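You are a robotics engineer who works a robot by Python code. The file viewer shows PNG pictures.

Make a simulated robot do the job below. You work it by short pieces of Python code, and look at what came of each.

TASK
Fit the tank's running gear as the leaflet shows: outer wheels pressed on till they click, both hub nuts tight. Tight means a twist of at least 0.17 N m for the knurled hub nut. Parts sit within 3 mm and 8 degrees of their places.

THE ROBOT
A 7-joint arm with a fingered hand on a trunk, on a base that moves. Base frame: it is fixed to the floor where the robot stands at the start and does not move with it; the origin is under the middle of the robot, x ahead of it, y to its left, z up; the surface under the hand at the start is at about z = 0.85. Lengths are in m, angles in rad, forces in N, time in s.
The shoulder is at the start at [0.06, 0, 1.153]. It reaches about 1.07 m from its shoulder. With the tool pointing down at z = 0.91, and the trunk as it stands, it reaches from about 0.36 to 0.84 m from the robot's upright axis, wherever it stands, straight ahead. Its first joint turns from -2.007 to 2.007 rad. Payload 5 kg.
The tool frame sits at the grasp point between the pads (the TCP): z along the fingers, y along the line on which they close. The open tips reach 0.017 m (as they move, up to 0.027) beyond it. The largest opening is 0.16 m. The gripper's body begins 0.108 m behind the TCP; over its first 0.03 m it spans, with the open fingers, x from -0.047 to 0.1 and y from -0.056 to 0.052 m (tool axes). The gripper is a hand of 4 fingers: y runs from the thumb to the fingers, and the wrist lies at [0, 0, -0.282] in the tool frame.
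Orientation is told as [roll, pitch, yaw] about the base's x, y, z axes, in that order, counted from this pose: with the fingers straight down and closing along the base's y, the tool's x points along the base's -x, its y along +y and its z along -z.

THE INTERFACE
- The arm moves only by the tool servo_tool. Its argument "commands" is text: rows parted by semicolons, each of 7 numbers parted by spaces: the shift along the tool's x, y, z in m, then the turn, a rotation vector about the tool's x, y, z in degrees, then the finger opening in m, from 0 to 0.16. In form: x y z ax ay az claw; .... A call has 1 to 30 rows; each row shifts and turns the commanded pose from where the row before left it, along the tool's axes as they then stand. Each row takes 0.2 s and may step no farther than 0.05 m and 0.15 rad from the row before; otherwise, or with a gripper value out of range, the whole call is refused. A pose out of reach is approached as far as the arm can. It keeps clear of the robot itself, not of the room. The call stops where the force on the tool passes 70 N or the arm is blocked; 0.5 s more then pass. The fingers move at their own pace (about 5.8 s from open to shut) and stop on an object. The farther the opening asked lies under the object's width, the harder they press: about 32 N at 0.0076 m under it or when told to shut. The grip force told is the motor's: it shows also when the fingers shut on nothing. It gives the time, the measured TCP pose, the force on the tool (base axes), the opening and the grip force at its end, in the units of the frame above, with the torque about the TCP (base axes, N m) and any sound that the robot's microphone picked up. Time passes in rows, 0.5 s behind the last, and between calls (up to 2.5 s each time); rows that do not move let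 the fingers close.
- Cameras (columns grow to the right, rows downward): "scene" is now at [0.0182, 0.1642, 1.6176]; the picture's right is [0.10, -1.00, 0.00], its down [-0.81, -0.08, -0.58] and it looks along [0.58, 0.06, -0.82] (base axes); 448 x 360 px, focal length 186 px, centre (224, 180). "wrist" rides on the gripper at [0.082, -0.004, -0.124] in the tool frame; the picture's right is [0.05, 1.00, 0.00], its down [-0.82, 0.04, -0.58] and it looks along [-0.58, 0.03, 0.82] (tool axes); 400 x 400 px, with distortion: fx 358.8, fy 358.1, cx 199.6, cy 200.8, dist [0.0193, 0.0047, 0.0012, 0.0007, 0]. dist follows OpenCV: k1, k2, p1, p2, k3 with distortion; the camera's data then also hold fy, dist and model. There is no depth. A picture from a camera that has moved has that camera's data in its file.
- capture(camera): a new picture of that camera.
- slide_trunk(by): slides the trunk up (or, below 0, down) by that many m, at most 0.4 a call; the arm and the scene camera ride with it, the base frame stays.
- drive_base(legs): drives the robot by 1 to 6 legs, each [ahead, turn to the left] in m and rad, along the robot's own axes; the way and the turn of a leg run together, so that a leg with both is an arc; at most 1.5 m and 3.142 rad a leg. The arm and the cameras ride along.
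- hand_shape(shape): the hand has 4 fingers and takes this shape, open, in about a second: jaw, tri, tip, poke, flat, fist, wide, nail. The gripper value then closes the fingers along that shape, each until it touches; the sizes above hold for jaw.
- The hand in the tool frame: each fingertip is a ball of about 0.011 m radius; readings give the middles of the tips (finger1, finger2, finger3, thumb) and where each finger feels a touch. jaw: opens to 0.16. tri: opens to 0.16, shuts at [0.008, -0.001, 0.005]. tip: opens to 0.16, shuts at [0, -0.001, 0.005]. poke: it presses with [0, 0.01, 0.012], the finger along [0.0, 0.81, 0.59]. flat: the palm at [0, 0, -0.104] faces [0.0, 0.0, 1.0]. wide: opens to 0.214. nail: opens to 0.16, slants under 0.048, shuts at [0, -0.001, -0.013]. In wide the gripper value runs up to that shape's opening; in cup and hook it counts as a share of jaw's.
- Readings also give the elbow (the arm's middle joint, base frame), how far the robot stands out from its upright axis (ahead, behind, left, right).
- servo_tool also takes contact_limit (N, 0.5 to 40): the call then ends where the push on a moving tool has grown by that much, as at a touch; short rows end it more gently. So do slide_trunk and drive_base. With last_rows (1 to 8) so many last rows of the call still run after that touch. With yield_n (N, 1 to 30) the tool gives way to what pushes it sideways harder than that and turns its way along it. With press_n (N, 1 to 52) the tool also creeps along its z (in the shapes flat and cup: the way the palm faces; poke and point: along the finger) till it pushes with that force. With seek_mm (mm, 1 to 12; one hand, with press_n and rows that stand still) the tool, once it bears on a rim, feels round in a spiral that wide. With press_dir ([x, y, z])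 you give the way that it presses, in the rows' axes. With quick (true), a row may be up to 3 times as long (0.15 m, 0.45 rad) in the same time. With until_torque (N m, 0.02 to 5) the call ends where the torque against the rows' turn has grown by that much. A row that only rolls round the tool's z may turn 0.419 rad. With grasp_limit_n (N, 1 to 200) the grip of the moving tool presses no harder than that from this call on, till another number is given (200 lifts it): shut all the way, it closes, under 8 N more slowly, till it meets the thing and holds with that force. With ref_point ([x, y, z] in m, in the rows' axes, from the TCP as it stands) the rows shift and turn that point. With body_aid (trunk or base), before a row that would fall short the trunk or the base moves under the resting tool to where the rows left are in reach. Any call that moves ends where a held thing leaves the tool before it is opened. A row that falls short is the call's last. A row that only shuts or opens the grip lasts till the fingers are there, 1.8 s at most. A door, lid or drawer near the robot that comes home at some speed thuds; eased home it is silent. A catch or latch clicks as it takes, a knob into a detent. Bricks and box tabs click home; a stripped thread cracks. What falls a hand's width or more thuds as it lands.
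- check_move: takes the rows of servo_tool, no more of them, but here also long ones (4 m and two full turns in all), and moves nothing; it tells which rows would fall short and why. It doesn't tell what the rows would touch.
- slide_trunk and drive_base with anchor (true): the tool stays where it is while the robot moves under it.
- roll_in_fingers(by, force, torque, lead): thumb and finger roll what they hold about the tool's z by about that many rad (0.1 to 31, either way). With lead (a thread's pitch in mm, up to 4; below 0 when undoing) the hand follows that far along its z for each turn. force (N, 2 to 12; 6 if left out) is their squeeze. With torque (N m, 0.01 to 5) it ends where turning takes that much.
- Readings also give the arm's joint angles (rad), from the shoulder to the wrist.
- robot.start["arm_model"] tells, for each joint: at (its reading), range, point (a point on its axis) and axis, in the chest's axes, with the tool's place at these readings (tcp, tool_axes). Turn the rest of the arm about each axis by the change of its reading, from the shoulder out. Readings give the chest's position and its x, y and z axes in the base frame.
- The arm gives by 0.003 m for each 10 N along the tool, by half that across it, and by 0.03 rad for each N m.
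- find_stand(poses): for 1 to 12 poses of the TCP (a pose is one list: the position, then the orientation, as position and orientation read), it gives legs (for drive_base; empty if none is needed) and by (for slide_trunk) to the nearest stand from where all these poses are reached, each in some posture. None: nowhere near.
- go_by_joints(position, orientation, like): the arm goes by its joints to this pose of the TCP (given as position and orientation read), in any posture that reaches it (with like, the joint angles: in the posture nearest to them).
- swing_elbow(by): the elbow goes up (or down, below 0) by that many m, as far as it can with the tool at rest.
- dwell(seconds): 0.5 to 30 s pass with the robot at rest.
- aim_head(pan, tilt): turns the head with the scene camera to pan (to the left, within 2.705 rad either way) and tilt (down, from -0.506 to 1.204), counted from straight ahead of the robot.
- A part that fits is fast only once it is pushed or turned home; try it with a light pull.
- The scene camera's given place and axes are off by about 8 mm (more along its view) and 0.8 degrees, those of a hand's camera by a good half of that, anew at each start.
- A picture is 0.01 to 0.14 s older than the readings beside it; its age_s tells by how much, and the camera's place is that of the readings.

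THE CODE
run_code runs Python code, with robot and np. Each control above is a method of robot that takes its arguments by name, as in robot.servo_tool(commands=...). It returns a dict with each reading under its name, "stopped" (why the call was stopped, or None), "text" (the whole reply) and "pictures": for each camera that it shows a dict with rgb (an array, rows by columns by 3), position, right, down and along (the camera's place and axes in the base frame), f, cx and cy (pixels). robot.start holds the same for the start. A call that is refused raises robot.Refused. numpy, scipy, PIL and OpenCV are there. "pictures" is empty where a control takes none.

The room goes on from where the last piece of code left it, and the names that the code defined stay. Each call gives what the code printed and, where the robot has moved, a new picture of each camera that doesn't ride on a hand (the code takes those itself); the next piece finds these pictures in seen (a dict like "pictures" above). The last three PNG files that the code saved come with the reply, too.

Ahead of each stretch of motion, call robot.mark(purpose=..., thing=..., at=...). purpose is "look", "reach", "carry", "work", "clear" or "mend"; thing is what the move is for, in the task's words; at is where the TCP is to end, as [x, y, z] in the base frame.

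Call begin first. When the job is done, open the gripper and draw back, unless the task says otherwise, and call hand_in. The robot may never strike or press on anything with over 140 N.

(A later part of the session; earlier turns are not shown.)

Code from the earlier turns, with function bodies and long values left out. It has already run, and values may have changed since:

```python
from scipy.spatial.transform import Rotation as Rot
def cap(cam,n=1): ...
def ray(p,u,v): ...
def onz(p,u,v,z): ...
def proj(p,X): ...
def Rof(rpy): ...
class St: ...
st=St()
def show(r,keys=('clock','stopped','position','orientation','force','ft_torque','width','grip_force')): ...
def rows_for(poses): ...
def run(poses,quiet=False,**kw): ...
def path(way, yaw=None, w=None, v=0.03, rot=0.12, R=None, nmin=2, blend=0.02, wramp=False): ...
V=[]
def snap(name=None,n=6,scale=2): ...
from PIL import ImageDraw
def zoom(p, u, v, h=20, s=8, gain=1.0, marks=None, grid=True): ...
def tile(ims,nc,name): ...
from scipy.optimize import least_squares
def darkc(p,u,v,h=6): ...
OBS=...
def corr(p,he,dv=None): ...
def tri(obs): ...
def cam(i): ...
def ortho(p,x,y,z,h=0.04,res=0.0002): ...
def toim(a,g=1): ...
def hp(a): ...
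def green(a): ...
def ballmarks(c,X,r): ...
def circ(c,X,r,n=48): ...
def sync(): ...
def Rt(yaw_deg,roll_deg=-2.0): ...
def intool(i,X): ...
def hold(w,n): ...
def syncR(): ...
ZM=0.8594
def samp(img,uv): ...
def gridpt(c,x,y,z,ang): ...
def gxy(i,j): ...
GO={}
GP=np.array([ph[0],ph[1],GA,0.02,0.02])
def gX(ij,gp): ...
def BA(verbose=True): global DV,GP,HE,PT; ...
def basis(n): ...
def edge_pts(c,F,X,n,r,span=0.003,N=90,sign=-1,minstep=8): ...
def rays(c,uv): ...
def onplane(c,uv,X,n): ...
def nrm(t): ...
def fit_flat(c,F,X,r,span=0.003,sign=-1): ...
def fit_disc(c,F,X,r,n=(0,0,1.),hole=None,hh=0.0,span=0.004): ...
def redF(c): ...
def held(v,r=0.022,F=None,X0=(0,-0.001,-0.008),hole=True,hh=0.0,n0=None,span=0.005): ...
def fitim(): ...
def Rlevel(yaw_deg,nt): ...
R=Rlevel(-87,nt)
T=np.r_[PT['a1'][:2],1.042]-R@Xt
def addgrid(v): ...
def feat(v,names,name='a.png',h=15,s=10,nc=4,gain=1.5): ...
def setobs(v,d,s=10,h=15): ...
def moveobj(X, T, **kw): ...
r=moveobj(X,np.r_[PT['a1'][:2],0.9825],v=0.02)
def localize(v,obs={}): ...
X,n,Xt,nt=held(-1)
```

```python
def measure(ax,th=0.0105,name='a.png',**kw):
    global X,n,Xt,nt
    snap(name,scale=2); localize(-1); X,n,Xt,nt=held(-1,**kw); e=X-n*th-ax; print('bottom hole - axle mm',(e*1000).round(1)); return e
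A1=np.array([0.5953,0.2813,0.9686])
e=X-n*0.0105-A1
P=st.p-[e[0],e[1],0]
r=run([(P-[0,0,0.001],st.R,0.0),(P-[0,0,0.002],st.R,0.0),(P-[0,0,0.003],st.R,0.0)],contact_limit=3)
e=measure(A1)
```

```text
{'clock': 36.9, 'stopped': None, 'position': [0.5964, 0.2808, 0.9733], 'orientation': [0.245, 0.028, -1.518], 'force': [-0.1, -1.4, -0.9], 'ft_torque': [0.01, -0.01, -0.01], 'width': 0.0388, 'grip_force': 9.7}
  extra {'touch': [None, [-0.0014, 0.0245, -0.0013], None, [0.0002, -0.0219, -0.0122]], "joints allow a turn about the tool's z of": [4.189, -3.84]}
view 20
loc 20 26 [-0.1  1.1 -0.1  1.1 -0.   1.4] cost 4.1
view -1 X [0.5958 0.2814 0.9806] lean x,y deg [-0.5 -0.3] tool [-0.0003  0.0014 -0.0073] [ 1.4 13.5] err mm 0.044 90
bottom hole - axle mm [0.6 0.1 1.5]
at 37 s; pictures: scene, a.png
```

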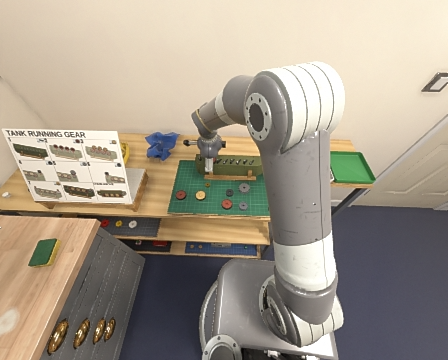

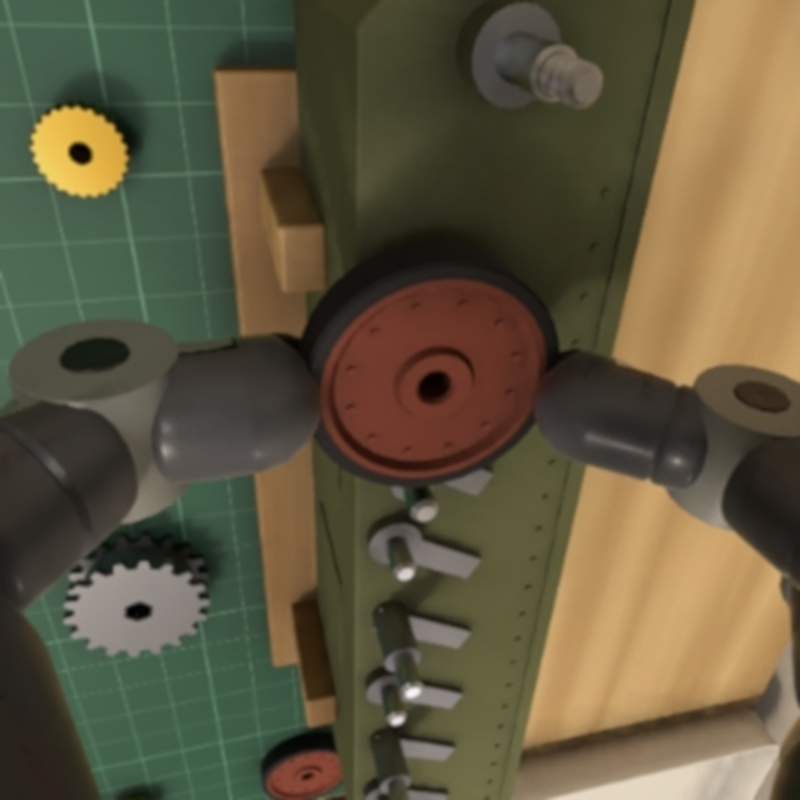

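```python
P=st.p-[e[0]*0.8,e[1]*0.8,0]
r=run([(P-[0,0,z],st.R,0.0) for z in (0.0005,0.0015,0.003,0.0045,0.006,0.008,0.010,0.012,0.013)],contact_limit=3)
e=measure(A1)
```

```text
{'clock': 38.9, 'stopped': None, 'position': [0.5965, 0.2808, 0.9628], 'orientation': [0.245, 0.029, -1.516], 'force': [0.5, -0.7, 3.2], 'ft_torque': [0.0, 0.01, 0.03], 'width': 0.039, 'grip_force': 9.9}
  extra {'touch': [None, [-0.0007, 0.0247, -0.0007], None, [-0.0006, -0.0221, -0.0121]], "joints allow a turn about the tool's z of": [4.189, -3.84]}
view 21
loc 21 23 [-0.7  0.5  0.1  1.3  0.6 -0.9] cost 4.2
view -1 X [0.5954 0.2815 0.9695] lean x,y deg [-0.2  0.1] tool [ 0.0004  0.0012 -0.0065] [ 1.9 13.8] err mm 0.047 90
bottom hole - axle mm [ 0.1  0.2 -9.6]
at 39 s; pictures: scene, a.png
```

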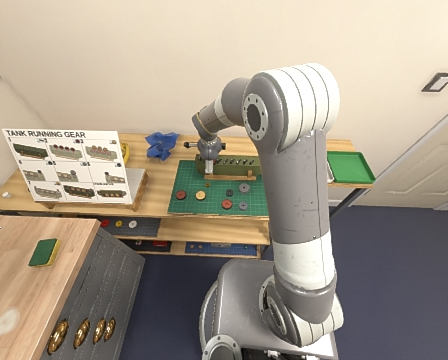

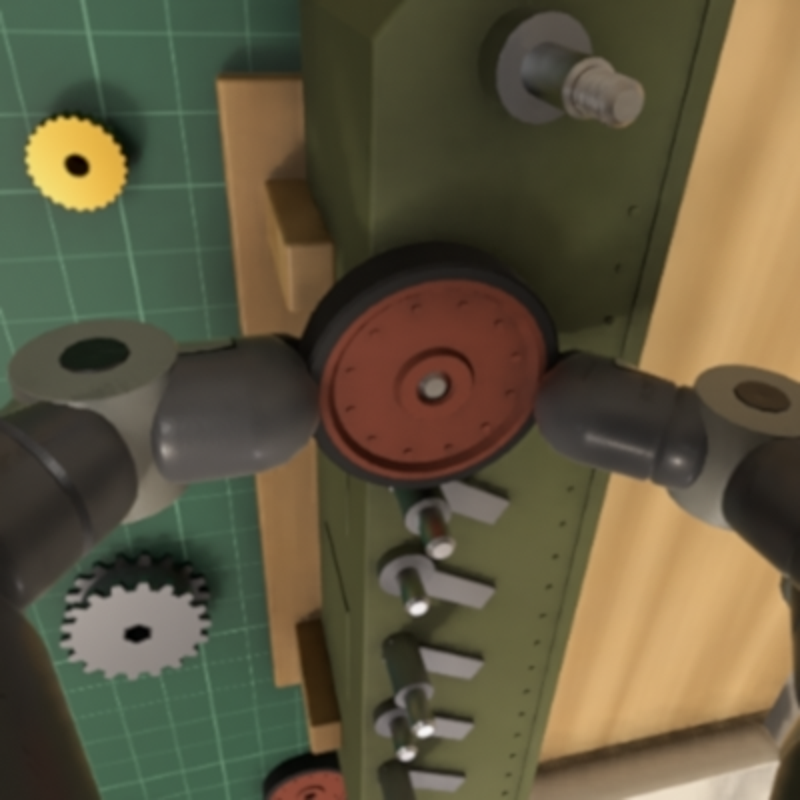

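```python
Cs=[np.stack([p['right'],p['down'],p['along']],1) for p in V]
TC_p=np.mean([p['tR'].T@(p['position']-p['tp']) for p in V],0); TC_R=Rot.from_matrix([p['tR'].T@C for p,C in zip(V,Cs)]).mean().as_matrix(); print(TC_p)
def toolpose(v):
    v=v%len(V); c=corr(V[v],np.zeros(6),DV.get(v)); C=np.stack([c['right'],c['down'],c['along']],1); R=C@TC_R.T
    return c['position']-R@TC_p,R
c=cam(2); PT['r2']=onz(c,*darkc(V[2],73.5,18.3,7),0.870); print(PT['r2'])
robot.mark(purpose='clear',thing='inner wheel (red), first',at=[0.596,0.281,0.985])
sync()
r=run([(st.p+[0,0,0.002],st.R,0.052),(st.p+[0,0,0.004],st.R,0.060),(st.p+[0,0,0.008],st.R,0.060),(st.p+[0,0,0.02],st.R,0.060)]); print(r['fingertips'])
snap('b.png')
robot.mark(purpose='reach',thing='inner wheel (red), second',at=[*PT['r2'][:2].round(4),0.863])
sync()
r=run(path([[0.592,0.283,1.04],[0.48,0.39,1.03],[PT['r2'][0]+0.002,PT['r2'][1],0.892]],R=Rt(-87,-3.5),v=0.035,blend=0.05)); print(r['fingertips'])
def findflat(X0,rr=0.022,F=redF,name='a.png',span=0.004):
    snap(name); localize(-1); c=cam(-1); Xw,r_=fit_flat(c,F(c),X0,rr,span); p,R=toolpose(-1)
    print('part',Xw.round(4),'r',round(r_,4),'tcp',p.round(4)); return Xw,p,R
Xw,p,R=findflat(PT['r2'])
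```

```text
[ 0.08160168 -0.00522158 -0.12281735]
[0.45674344 0.40981376 0.87      ]
{'clock': 40.2, 'stopped': None, 'position': [0.5976, 0.2813, 0.9806], 'orientation': [0.245, 0.028, -1.516], 'force': [-0.6, -1.2, -0.1], 'ft_torque': [0.02, 0.01, 0.01], 'width': 0.0574, 'grip_force': 0.0}
  extra {"joints allow a turn about the tool's z of": [4.189, -3.84]}
[[0.0298, 0.1199, -0.0102], [0.0001, 0.0414, -0.0035], [-0.0301, 0.121, -0.0122], [0.0002, -0.0418, -0.0059]]
view 22
{'clock': 43.0, 'stopped': None, 'position': [0.4569, 0.4093, 0.8915], 'orientation': [0.06, -0.002, -1.525], 'force': [-0.8, 0.0, -0.1], 'ft_torque': [0.0, 0.0, 0.0], 'width': 0.0593, 'grip_force': 0.1}
  extra {"joints allow a turn about the tool's z of": [3.84, -4.189]}
[[0.03, 0.1253, -0.0145], [0.0001, 0.0414, -0.0035], [-0.0298, 0.1241, -0.0143], [0.0, -0.0433, -0.0045]]
view 23
loc 23 53 [0.7 1.2 0.2 0.7 0.9 0.8] cost 11.6
part [0.4568 0.4098 0.87  ] r 0.022 tcp [0.4572 0.4097 0.892 ]
at 43 s; pictures: scene, b.png, a.png
```

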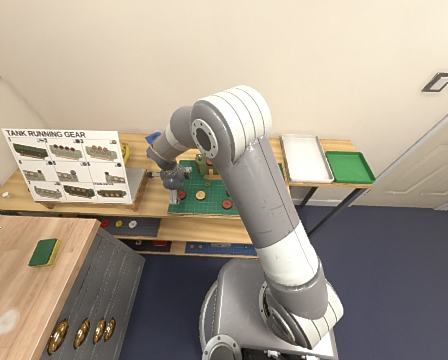

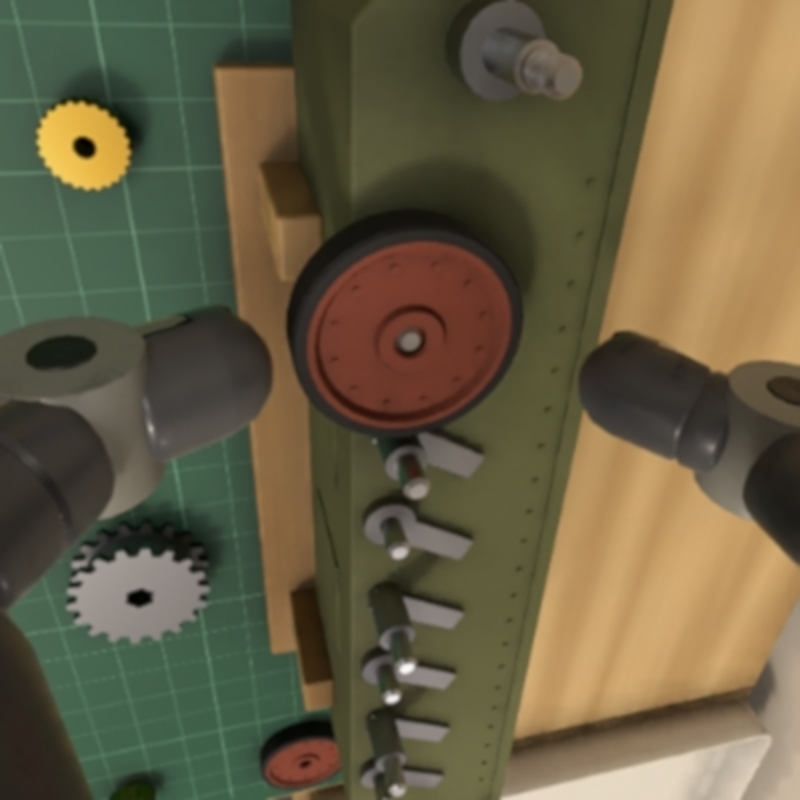

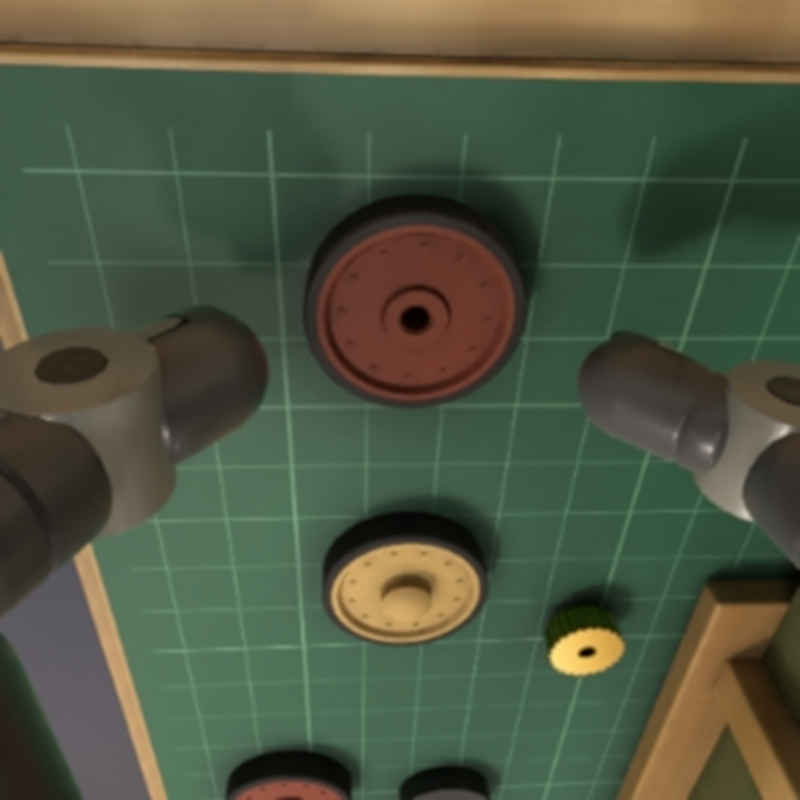

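```python
def pick(Xw,p,zf=0.863,force=10,wmid=0.051,off=(0.0005,-0.0015,0),lift=True):
    T=Xw-st.R@np.array(off); d=st.p-p
    Q=lambda z:np.array([T[0],T[1],z])+d
    r=run([(Q(p[2]-0.006),st.R,st.w),(Q(zf+0.015),st.R,st.w),(Q(zf+0.010),st.R,st.w),(Q(zf+0.007),st.R,wmid),(Q(zf+0.004),st.R,wmid),(Q(zf+0.002),st.R,wmid),(Q(zf),st.R,wmid),(Q(zf),st.R,wmid)]); print(r['fingertips'])
    snap('b.png')
    r=run(hold(0.0,2),grasp_limit_n=force); print(r['fingertips'])
    if lift:
        r=run(path([st.p+[0,0,0.02]],v=0.008)); print(r['fingertips'])
    snap('a.png')
pick(Xw,p); localize(-1); X,n,Xt,nt=held(-1)
```

```text
{'clock': 45.1, 'stopped': None, 'position': [0.4577, 0.4089, 0.8624], 'orientation': [0.059, 0.001, -1.526], 'force': [-2.0, 1.4, 2.7], 'ft_torque': [-0.01, -0.08, 0.01], 'width': 0.0443, 'grip_force': 2.1}
  extra {'touch': [None, [-0.0013, 0.0239, -0.0042], None, [0.0021, -0.025, -0.0123]], "joints allow a turn about the tool's z of": [3.84, -4.189]}
[[0.0298, 0.1069, -0.0019], [0.0005, 0.0304, -0.0117], [-0.0299, 0.1083, -0.003], [0.0002, -0.0356, -0.0133]]
view 24
{'clock': 46.0, 'stopped': None, 'position': [0.4582, 0.4088, 0.8625], 'orientation': [0.062, 0.002, -1.526], 'force': [-1.2, 0.1, 2.8], 'ft_torque': [0.02, -0.17, 0.04], 'width': 0.0399, 'grip_force': 9.6}
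  extra {'mean force': [-1.52, 0.63, 2.81], 'touch': [[0.0303, 0.1002, 0.0111], [-0.0023, 0.0243, -0.0034], [-0.0305, 0.1009, 0.0111], [0.002, -0.0249, -0.0128]], "joints allow a turn about the tool's z of": [3.84, -4.189]}
[[0.0305, 0.1013, 0.0013], [0.0005, 0.0304, -0.0117], [-0.0297, 0.1022, 0.001], [0.0002, -0.0356, -0.0133]]
{'clock': 47.1, 'stopped': None, 'position': [0.457, 0.4096, 0.8836], 'orientation': [0.06, 0.001, -1.524], 'force': [0.6, 0.2, 0.9], 'ft_torque': [0.02, -0.01, -0.01], 'width': 0.0394, 'grip_force': 10.2}
  extra {'touch': [None, [-0.003, 0.0249, -0.0013], None, [0.0014, -0.0241, -0.0125]], "joints allow a turn about the tool's z of": [3.84, -4.189]}
[[0.0299, 0.0949, 0.0052], [0.0001, 0.0301, -0.0113], [-0.0304, 0.0951, 0.0037], [0.0008, -0.0333, -0.0143]]
view 25
loc 25 40 [ 0.5  0.8 -0.1  0.6  0.5 -1.7] cost 7.3
view -1 X [0.4587 0.4084 0.8902] lean x,y deg [9.1 3.4] tool [-0.002   0.0015 -0.0066] [ 3.1 12.7] err mm 0.045 90
at 47 s; pictures: scene, b.png, a.png
```

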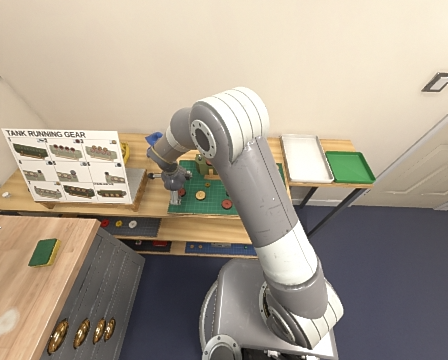

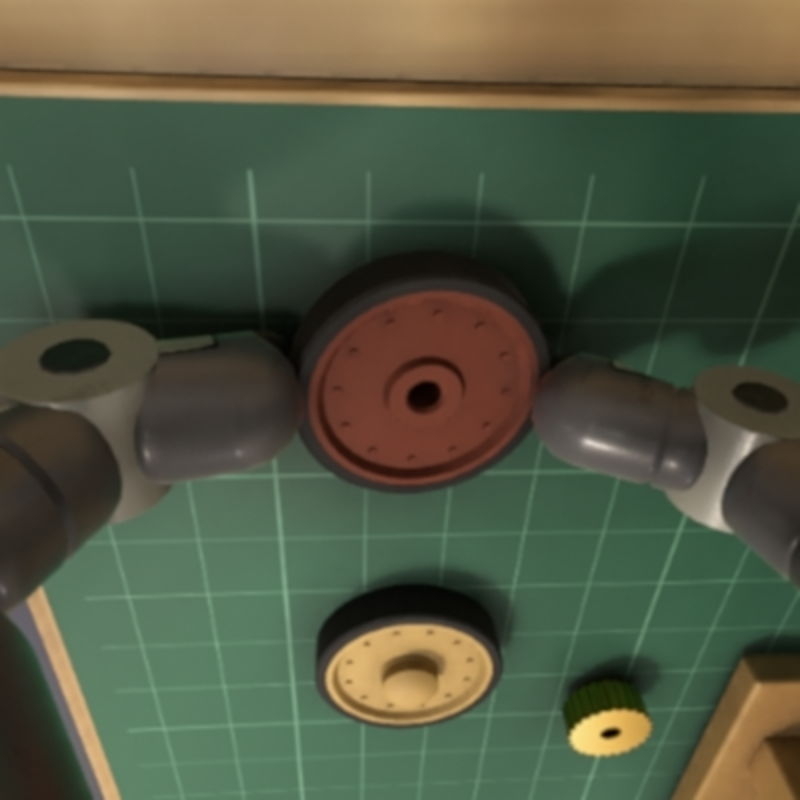

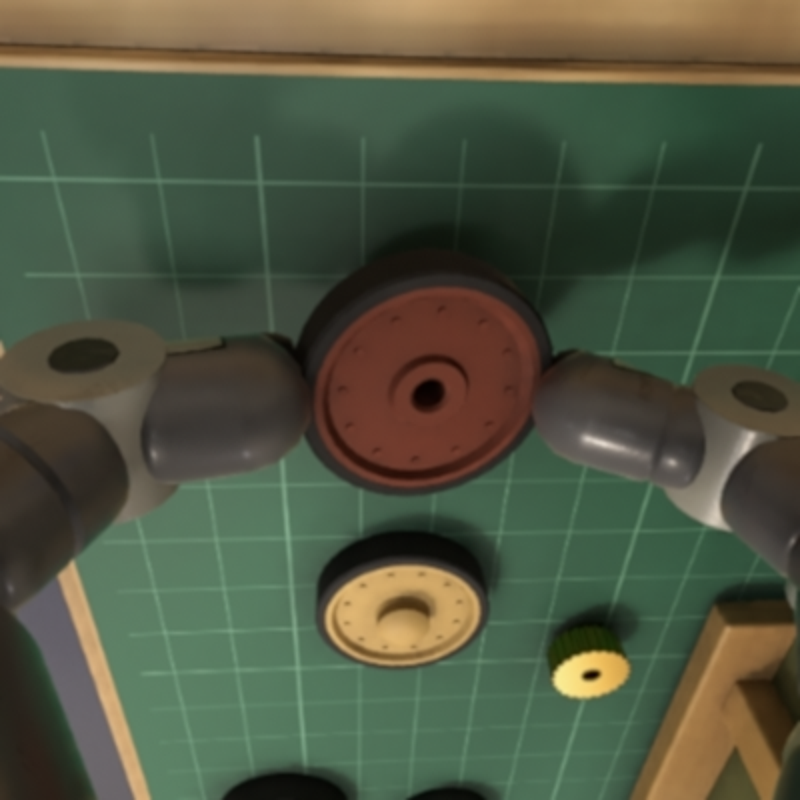

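```python
def synccam():
    p,R=toolpose(-1); st.p=p; st.R=R
def carry(ax,th=0.0105,gap=0.005,yaw=-87,zt=1.03,via=None):
    synccam(); xt=st.R.T@(X-st.p); ntt=st.R.T@n
    R=Rlevel(yaw,ntt); T=ax+[0,0,th+gap]-R@xt
    way=[np.r_[st.p[:2]+0.15*(T[:2]-st.p[:2]),zt]] if via is None else via
    r=run(path(way+[np.r_[T[:2],zt],T],R=R,v=0.028,blend=0.04)); print(r['fingertips'])
    return r
# rotation should be finished before the final descent
_path=path
def path(way,early=None,**kw):
    ps=_path(way,**kw)
    if len(way)>1:
        n_=len(ps); R2=ps[-1][1]; rv=Rot.from_matrix(st.R.T@R2).as_rotvec(); m=min(n_,max(int(n_*0.75),int(np.ceil(np.linalg.norm(rv)/0.13))+1))
        ps=[(p_,st.R@Rot.from_rotvec(rv*min(1,i/max(1,m-1))).as_matrix(),w_) for i,(p_,_,w_) in enumerate(ps)]
    return ps
carry(PT['a3']); e=measure(PT['a3'])
feat(-1,['a4','a5','a6','n1'],'b.png')
```

```text
{'clock': 51.1, 'stopped': None, 'position': [0.6014, 0.221, 0.9776], 'orientation': [0.22, 0.051, -1.507], 'force': [0.2, 0.6, -0.2], 'ft_torque': [0.02, 0.0, 0.0], 'width': 0.0393, 'grip_force': 9.6}
  extra {'touch': [None, [-0.0035, 0.0244, -0.0014], None, [0.0015, -0.025, -0.011]], "joints allow a turn about the tool's z of": [4.363, -3.665]}
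[[0.0299, 0.0949, 0.0052], [-0.0008, 0.0299, -0.0122], [-0.0304, 0.0951, 0.0037], [-0.0004, -0.0351, -0.0134]]
view 26
loc 26 36 [ 0.1 -0.1  0.2  0.7  0.3  0.9] cost 3.8
view -1 X [0.5992 0.2207 0.9841] lean x,y deg [-2.5 -0.3] tool [ 0.0002 -0.0009 -0.0067] [ 2.9 10. ] err mm 0.007 90
bottom hole - axle mm [0.3 1.5 4.7]
at 51 s; pictures: scene, a.png, b.png
```

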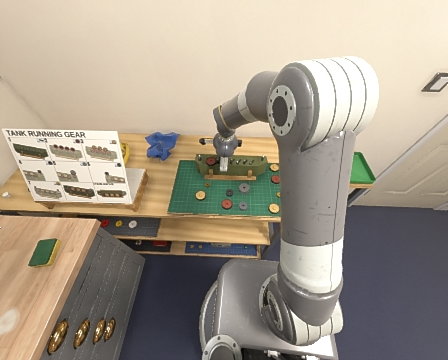

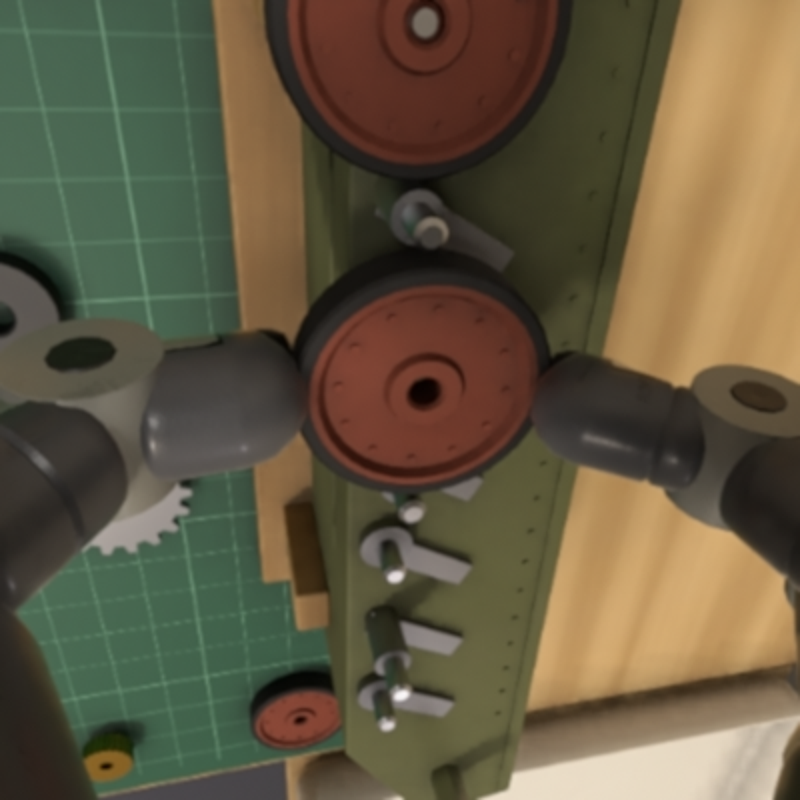

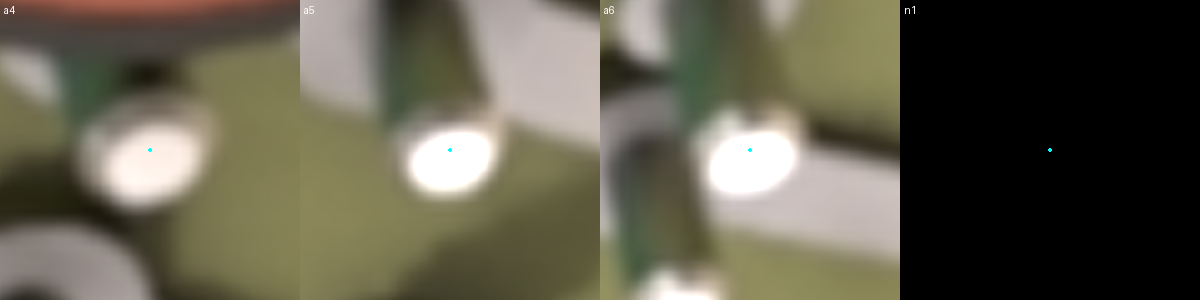

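```python
from scipy import ndimage as ndi
def tipobs(v,names):
    c=cam(v); out={}; g=c['fl'].mean(2)
    for k in names:
        u,w=proj(c,PT[k])[0]
        if not(12<u<388 and 12<w<388): continue
        u0,v0=int(round(u)),int(round(w)); a=ndi.zoom(g[v0-10:v0+11,u0-10:u0+11],81/21,order=3)
        pk=a[30:51,30:51].max()
        if pk<150: continue
        L,_=ndi.label(a>0.8*pk); sub=a[30:51,30:51]; i,j=np.unravel_index(sub.argmax(),sub.shape); m=L==L[30+i,30+j]
        if m[0].any() or m[-1].any() or m[:,0].any() or m[:,-1].any(): continue
        y,x=ndi.center_of_mass(m); uv=(u0-10+x/4,v0-10+y/4)
        if np.hypot(uv[0]-u,uv[1]-w)<3: out[k]=uv
    return out
def measure(ax,th=0.0105,name='a.png',tips=(),new=True,extra={},**kw):
    global X,n,Xt,nt
    if new: snap(name,scale=2)
    localize(-1); o=tipobs(-1,tips); o.update(extra)
    if o: print({k:(np.array(o[k])-proj(cam(-1),PT[k])[0]).round(1).tolist() for k in o}); localize(-1,o)
    X,n,Xt,nt=held(-1,**kw); e=X-n*th-ax; print('bottom hole - axle mm',(e*1000).round(1)); return e
def align(ax,e,gap=0.0015,level=1.0,nr=3,**kw):
    B=ax+e; p,_=toolpose(-1); rv=np.cross(n,[0,0,1.])*level; ps=[]
    for f,g in zip(np.minimum(1,np.arange(1,nr+1)/(nr-1)),np.arange(1,nr+1)/nr):
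        D=Rot.from_rotvec(rv*f).as_matrix()
        ps.append((st.p+(D@(p-B)-(p-B))-np.array([e[0]*f,e[1]*f,(e[2]-gap)*g]),D@st.R,st.w))
    return run(ps,contact_limit=3,**kw)
e=measure(PT['a3'],tips=['a4','a5','a6','a7'],new=False)
align(PT['a3'],e); e=measure(PT['a3'],tips=['a4','a5','a6','a7'])
```

```text
loc 26 36 [ 0.1 -0.1  0.2  0.7  0.3  0.9] cost 3.8
{'a4': [0.2, 1.3], 'a5': [0.1, 1.0], 'a6': [0.1, 1.2], 'a7': [0.4, 1.1]}
loc 26 36 [ 0.1  0.  -0.6 -1.5  1.1  1.1] cost 6.8
view -1 X [0.5992 0.2208 0.9834] lean x,y deg [-2.5 -0.2] tool [ 0.0002 -0.0009 -0.0067] [ 2.8 10. ] err mm 0.017 90
bottom hole - axle mm [0.4 1.6 4. ]
{'clock': 52.0, 'stopped': None, 'position': [0.6007, 0.22, 0.9725], 'orientation': [0.171, 0.052, -1.512], 'force': [0.9, 0.6, 0.0], 'ft_torque': [0.03, 0.03, 0.03], 'width': 0.0393, 'grip_force': 10.3}
  extra {'touch': [None, [-0.0031, 0.0239, -0.0012], None, [0.0018, -0.0253, -0.0118]], "joints allow a turn about the tool's z of": [4.363, -3.665]}
view 27
loc 27 38 [-0.  -0.1  0.2  1.2  0.8 -0.5] cost 5.1
{'a4': [-0.3, 0.9], 'a5': [-0.3, 0.8], 'a6': [-0.3, 1.0], 'a7': [-0.2, 0.5]}
loc 27 38 [ 0.2 -0.  -0.3 -0.1  2.4 -0.4] cost 6.5
view -1 X [0.5993 0.2189 0.9799] lean x,y deg [0.4 0.3] tool [-0.0006 -0.0003 -0.0078] [ 3.2 10. ] err mm 0.007 90
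bottom hole - axle mm [-0.1 -0.4  0.5]
at 52 s; pictures: scene, a.png
```

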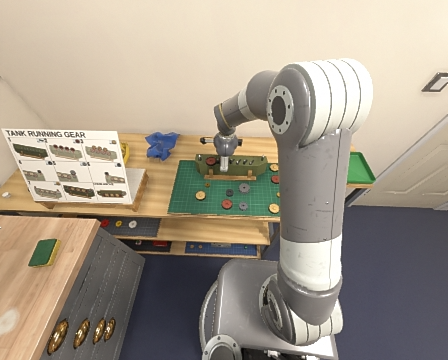

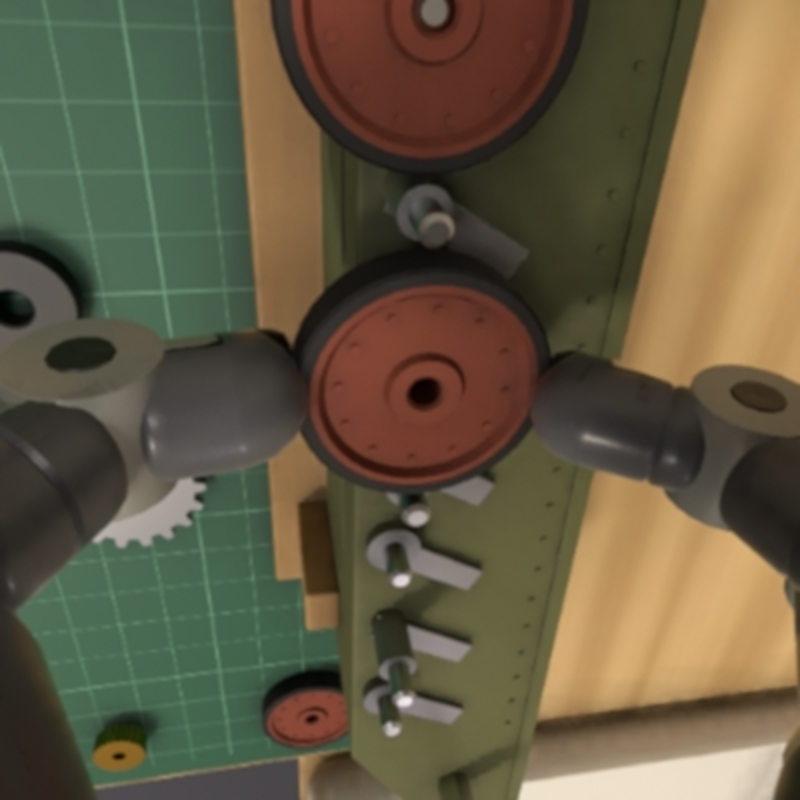

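```python
def insert(e,depth=0.0096,over=0.0018,lim=3):
    P=st.p-[e[0]*0.8,e[1]*0.8,0]; D=e[2]+depth+over
    zs=[0.0005,0.0015,0.003,0.0045]+list(np.arange(0.0065,D-0.0005,0.002))+[D]
    return run([(P-[0,0,z],st.R,st.w) for z in zs],contact_limit=lim)
insert(e); e=measure(PT['a3'],tips=['a4','a5','a6','a7'],hole=False)
c=cam(23); print(onz(c,290/2,803/2,0.870))
```

```text
{'clock': 54.6, 'stopped': "stopped in row 8: the force on the tool changed by as much as was asked; the commanded pose now lies on the row's line, as far along as the tool got", 'position': [0.6008, 0.2193, 0.962], 'orientation': [0.173, 0.052, -1.512], 'force': [0.6, -0.1, 0.5], 'ft_torque': [0.0, -0.01, 0.01], 'width': 0.0393, 'grip_force': 9.4}
  extra {'touch': [None, [-0.0032, 0.0231, -0.0024], None, [0.0017, -0.0243, -0.0111]], "joints allow a turn about the tool's z of": [4.363, -3.665], 'stopped in row 8': "the force on the tool changed by as much as was asked; the commanded pose now lies on the row's line, as far along as the tool got"}
view 28
loc 28 40 [ 0.2  0.2  0.2  1.2  0.4 -0.9] cost 5.3
{'a4': [0.0, 1.4], 'a5': [0.0, 1.1], 'a6': [-0.2, 0.9], 'a7': [-0.2, 0.4]}
loc 28 40 [ 0.3  0.3 -0.3 -0.6  1.4 -0.6] cost 7.5
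view -1 X [0.599  0.2193 0.9694] lean x,y deg [0.2 0.1] tool [ 0.0002 -0.0008 -0.008 ] [ 3.1 10. ] err mm 0.045 90
bottom hole - axle mm [ -0.3   0.1 -10. ]
[0.43156684 0.19386933 0.87      ]
at 55 s; pictures: scene, a.png
```

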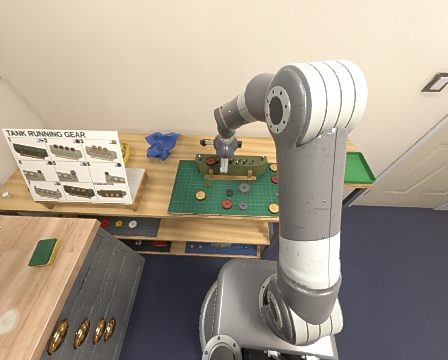

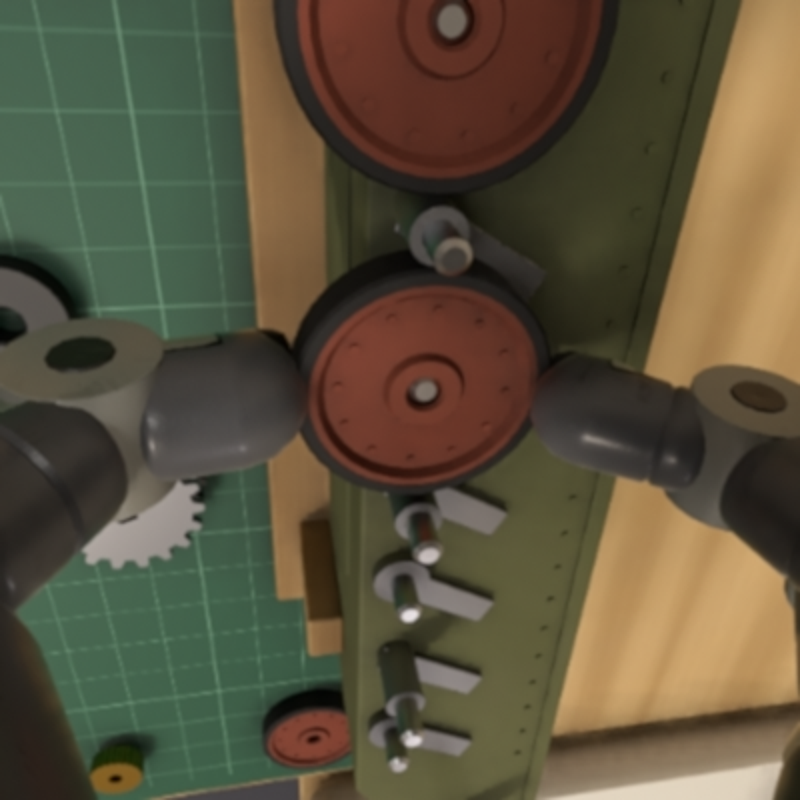

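```python
def release(thing,w=0.060,w1=0.052):
    sync(); robot.mark(purpose='clear',thing=thing,at=(st.p+[0,0,0.02]).round(4).tolist())
    return run([(st.p+[0,0,0.002],st.R,w1),(st.p+[0,0,0.004],st.R,w),(st.p+[0,0,0.008],st.R,w),(st.p+[0,0,0.02],st.R,w)])
def reach(thing,Xw,yaw,roll=-3.5,zh=0.892,zt=1.035,w=None,zf=0.863):
    robot.mark(purpose='reach',thing=thing,at=[round(float(Xw[0]),4),round(float(Xw[1]),4),zf])
    sync(); syncR(); R=Rt(yaw,roll); T=Xw-R@np.array([0.0005,-0.0015,0]); T[2]=zh
    r=run(path([np.r_[st.p[:2]+0.03*(T[:2]-st.p[:2]),zt],np.r_[T[:2]+0.1*(st.p[:2]-T[:2]),zt-0.005],T],R=R,v=0.035,blend=0.05,w=w)); print(r['fingertips'])
release('inner wheel (red), second')
PT['r3']=np.array([0.4316,0.190,0.870])
reach('inner wheel (red), third',PT['r3'],-60)
Xw,p,R=findflat(PT['r3'],span=0.006)
```

```text
{'clock': 55.8, 'stopped': None, 'position': [0.6001, 0.2209, 0.9833], 'orientation': [0.173, 0.052, -1.512], 'force': [0.3, -0.5, 0.2], 'ft_torque': [0.01, -0.01, 0.0], 'width': 0.0567, 'grip_force': 0.1}
  extra {"joints allow a turn about the tool's z of": [4.538, -3.665]}
{'clock': 58.6, 'stopped': None, 'position': [0.4353, 0.1889, 0.8909], 'orientation': [0.065, 0.001, -1.047], 'force': [0.2, 0.2, 0.0], 'ft_torque': [0.0, 0.04, 0.0], 'width': 0.06, 'grip_force': 0.1}
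  extra {"joints allow a turn about the tool's z of": [4.887, -3.491]}
[[0.0303, 0.1243, -0.0155], [0.0001, 0.0407, -0.0028], [-0.0294, 0.1241, -0.0153], [-0.0001, -0.0431, -0.0053]]
view 29
loc 29 54 [-0.5  0.3  0.3  0.6  0.9 -2. ] cost 8.4
part [0.4307 0.1891 0.87  ] r 0.022 tcp [0.4353 0.1896 0.8907]
at 59 s; pictures: scene, a.png
```

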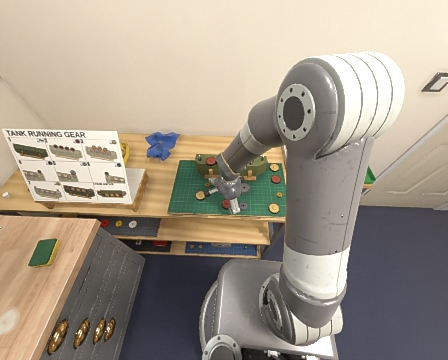

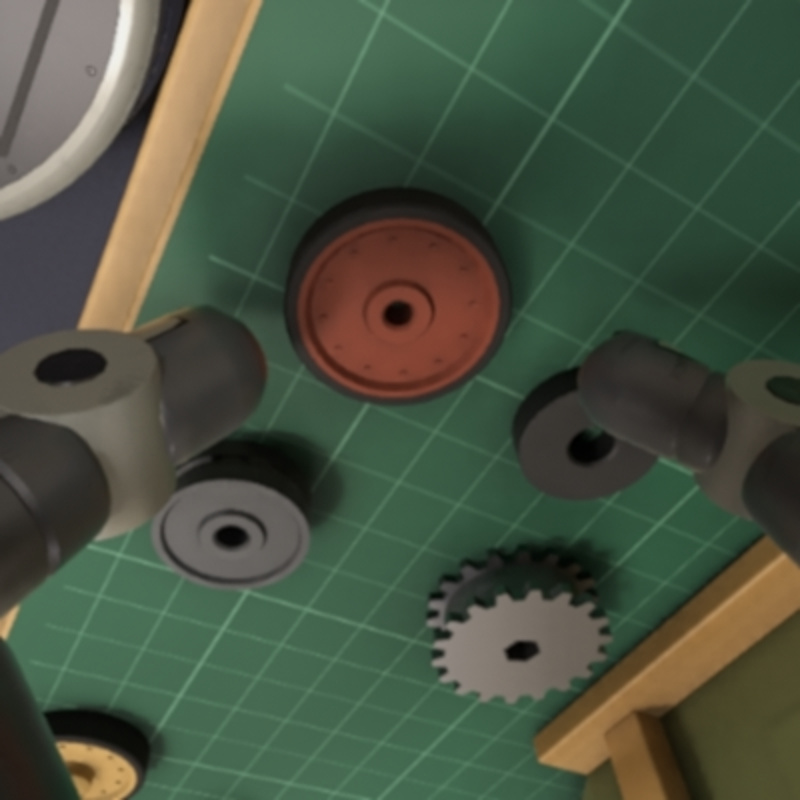

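```python
pick(Xw,p,off=(0.0008,-0.0015,0),zf=0.8633); localize(-1); X,n,Xt,nt=held(-1)
```

```text
{'clock': 60.6, 'stopped': None, 'position': [0.4309, 0.1895, 0.8637], 'orientation': [0.062, 0.0, -1.05], 'force': [0.0, 0.1, -0.2], 'ft_torque': [0.01, 0.02, 0.0], 'width': 0.05, 'grip_force': 0.0}
  extra {"joints allow a turn about the tool's z of": [4.538, -3.665]}
[[0.0303, 0.1243, -0.0155], [0.0001, 0.0373, -0.0092], [-0.0305, 0.1215, -0.0117], [0.0001, -0.0385, -0.0115]]
view 30
{'clock': 61.9, 'stopped': None, 'position': [0.4308, 0.1887, 0.8648], 'orientation': [0.068, 0.001, -1.049], 'force': [-0.6, -0.1, 3.9], 'ft_torque': [0.03, -0.07, -0.01], 'width': 0.0405, 'grip_force': 9.7}
  extra {'mean force': [0.11, -0.17, 1.39], 'touch': [None, [0.0016, 0.0251, -0.0042], None, [-0.0024, -0.0243, -0.0092]], "joints allow a turn about the tool's z of": [4.538, -3.665]}
[[0.0297, 0.1092, -0.0023], [0.0001, 0.0309, -0.012], [-0.0298, 0.1117, -0.003], [0.0, -0.0346, -0.0139]]
{'clock': 63.1, 'stopped': None, 'position': [0.4312, 0.1891, 0.8829], 'orientation': [0.065, 0.0, -1.048], 'force': [-0.2, 0.0, -0.3], 'ft_torque': [0.02, 0.0, -0.02], 'width': 0.0401, 'grip_force': 9.7}
  extra {'touch': [None, [0.0035, 0.0248, -0.0021], None, [-0.0031, -0.0241, -0.0061]], "joints allow a turn about the tool's z of": [4.887, -3.665]}
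[[0.0296, 0.0977, 0.0039], [0.0001, 0.0309, -0.012], [-0.0299, 0.1017, 0.0027], [-0.0002, -0.0327, -0.0139]]
view 31
loc 31 45 [-0.6  0.8  0.7  0.5  1.1 -1. ] cost 8.4
view -1 X [0.4319 0.1896 0.8896] lean x,y deg [5.9 2.1] tool [-0.0009  0.0014 -0.0059] [-1.1  9.8] err mm 0.046 90
at 63 s; pictures: scene, b.png, a.png
```

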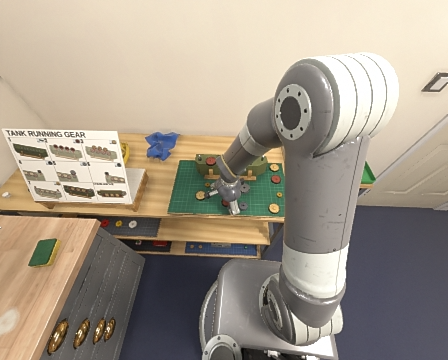

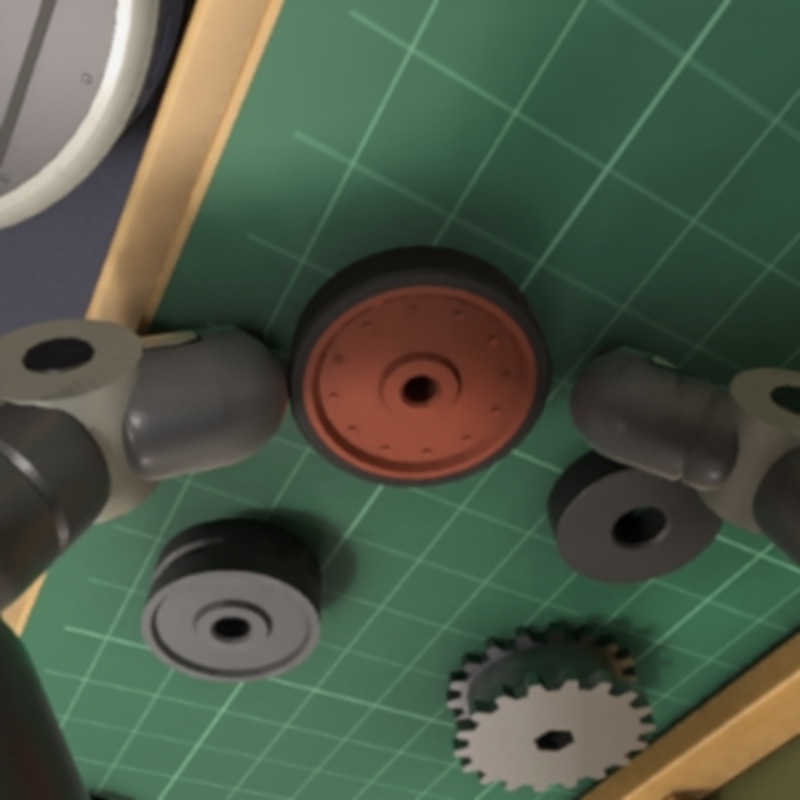

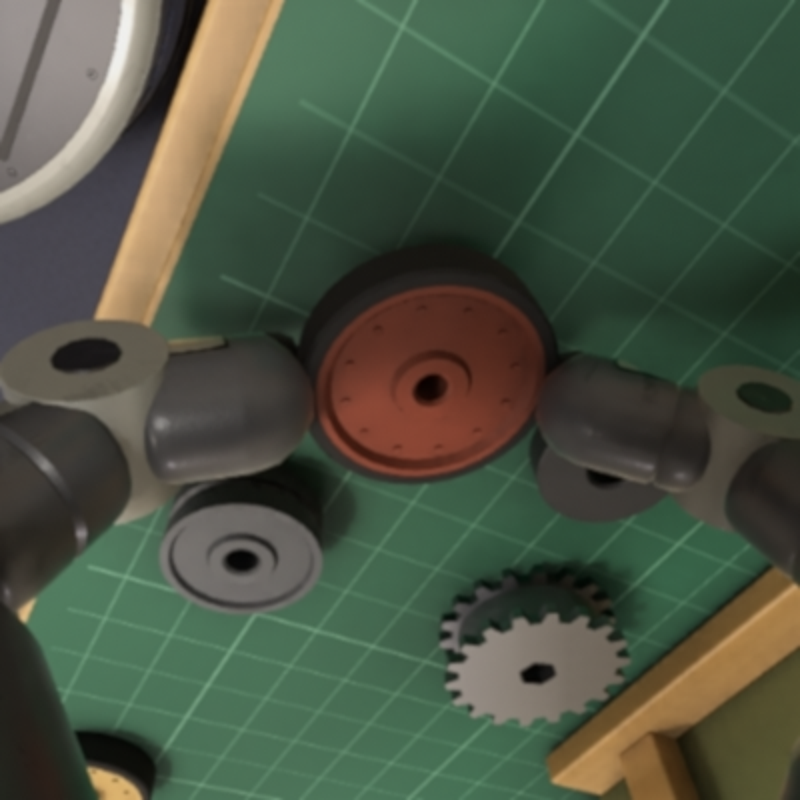

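```python
robot.mark(purpose='carry',thing='inner wheel (red), third',at=[0.603,0.157,0.962])
carry(PT['a5']); e=measure(PT['a5'],tips=['a6','a7'])
if np.abs(e[:2]).max()<0.006 and 0.002<e[2]<0.009:
    align(PT['a5'],e); e=measure(PT['a5'],tips=['a6','a7'])
feat(-1,['a3','a4','a6','a7'],'b.png')
```

```text
{'clock': 66.7, 'stopped': None, 'position': [0.6031, 0.1579, 0.9776], 'orientation': [0.172, -0.018, -1.519], 'force': [0.8, -0.3, -0.9], 'ft_torque': [0.0, 0.03, -0.04], 'width': 0.04, 'grip_force': 10.2}
  extra {'touch': [None, [0.0046, 0.0246, -0.0022], None, [-0.0033, -0.0237, -0.0062]], "joints allow a turn about the tool's z of": [4.538, -3.491]}
[[0.0296, 0.0977, 0.0039], [0.0001, 0.0309, -0.012], [-0.0304, 0.0952, 0.0044], [-0.0002, -0.0327, -0.0139]]
view 32
loc 32 23 [-1.4  0.5  0.6  0.3  1.5 -0.2] cost 6.4
{'a6': [0.3, 0.2], 'a7': [0.7, 0.4]}
loc 32 23 [-1.5  0.5  0.4 -0.5  0.8 -0.1] cost 7.5
view -1 X [0.6024 0.1582 0.9838] lean x,y deg [ 0.1 -0. ] tool [-0.0004  0.0018 -0.0056] [-1.1  9.9] err mm 0.047 90
bottom hole - axle mm [-0.7  0.9  4.5]
{'clock': 67.7, 'stopped': None, 'position': [0.6038, 0.156, 0.9748], 'orientation': [0.172, -0.018, -1.519], 'force': [0.7, -0.4, -0.2], 'ft_torque': [0.01, 0.01, 0.0], 'width': 0.04, 'grip_force': 10.4}
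  extra {'touch': [None, [0.0038, 0.0245, -0.0023], None, [-0.0038, -0.024, -0.0066]], "joints allow a turn about the tool's z of": [4.538, -3.665]}
view 33
loc 33 21 [-0.5  1.1 -0.2  2.4  0.2 -0. ] cost 4.9
{'a6': [-0.1, 1.2], 'a7': [0.4, 1.2]}
loc 33 21 [-0.5  1.2 -0.8  0.2  0.8  0.2] cost 7.3
view -1 X [0.6029 0.1571 0.981 ] lean x,y deg [ 0. -0.] tool [-0.0002  0.0008 -0.007 ] [-1.   9.9] err mm 0.046 90
bottom hole - axle mm [-0.2 -0.1  1.7]
at 68 s; pictures: scene, a.png, b.png
```

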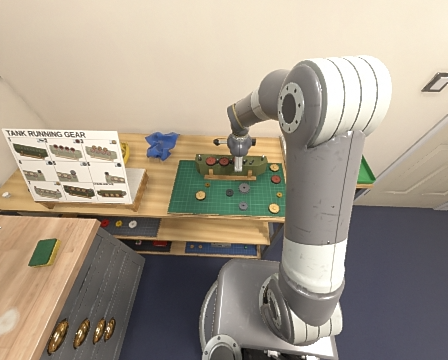

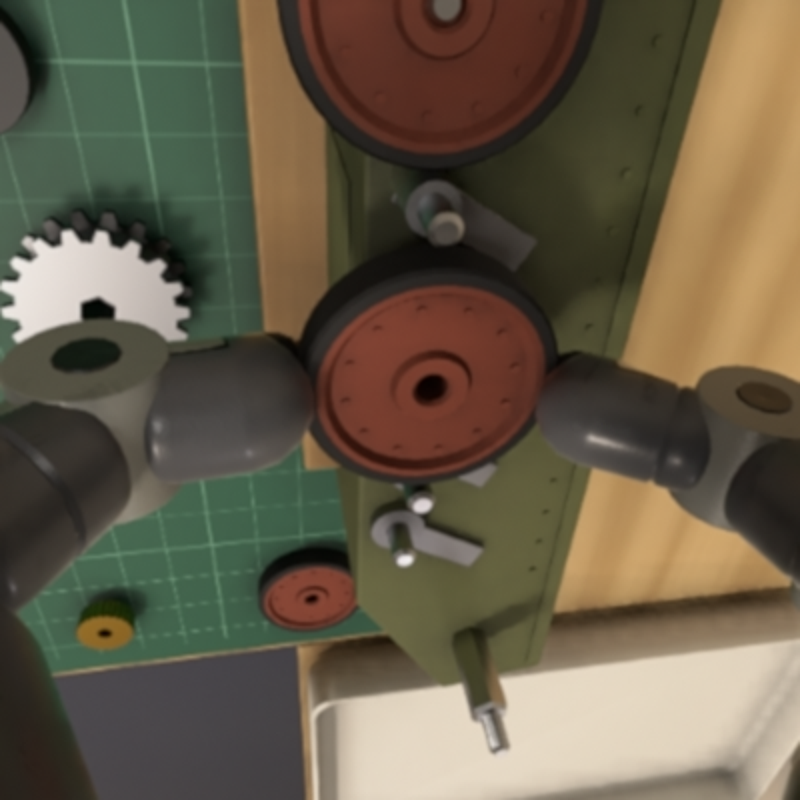

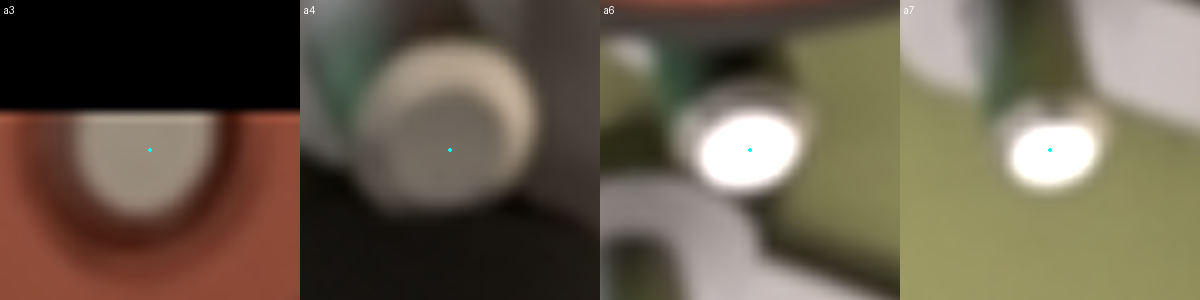

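```python
insert(e); e=measure(PT['a5'],tips=['a6','a7'],hole=False)
def ogrid(v,x,y,z,h=0.12,res=0.0004,g=1.0):
    im=toim(ortho(cam(v),x,y,z,h,res),g); d=ImageDraw.Draw(im)
    for a in np.arange(np.ceil((x-h)/0.02)*0.02,x+h,0.02): Y=(x+h-a)/res; d.line([0,Y,8,Y],fill='red'); d.text((10,Y-5),'%.2f'%a,fill='red')
    for a in np.arange(np.ceil((y-h)/0.02)*0.02,y+h,0.02): Xx=(y+h-a)/res; d.line([Xx,0,Xx,8],fill='red'); d.text((Xx-10,10),'%.2f'%a,fill='red')
    return im
tile([ogrid(v,0.64,-0.06,ZM) for v in (0,1,18,34)],2,'b.png')
```

```text
{'clock': 69.2, 'stopped': "stopped in row 5: the force on the tool changed by as much as was asked; the commanded pose now lies on the row's line, as far along as the tool got", 'position': [0.6037, 0.157, 0.9718], 'orientation': [0.172, -0.018, -1.519], 'force': [-0.3, 0.3, 1.1], 'ft_torque': [-0.01, -0.04, 0.04], 'width': 0.04, 'grip_force': 10.2}
  extra {'touch': [None, [0.0045, 0.025, -0.0012], None, [-0.0027, -0.0238, -0.0061]], "joints allow a turn about the tool's z of": [4.538, -3.665], 'stopped in row 5': "the force on the tool changed by as much as was asked; the commanded pose now lies on the row's line, as far along as the tool got"}
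view 34
loc 34 21 [-0.6 -0.3  0.6 -0.6  0.8 -1.8] cost 4.2
{'a6': [0.1, 0.5], 'a7': [0.5, 0.6]}
loc 34 21 [-0.6 -0.3  0.3 -1.6  0.6 -1.7] cost 5.4
view -1 X [0.6032 0.1572 0.9782] lean x,y deg [ 0.3 -1.2] tool [ 0.0004  0.0012 -0.0059] [-2.3 10.1] err mm 0.043 90
bottom hole - axle mm [ 0.1  0.2 -1.1]
at 69 s; pictures: scene, a.png, b.png
```

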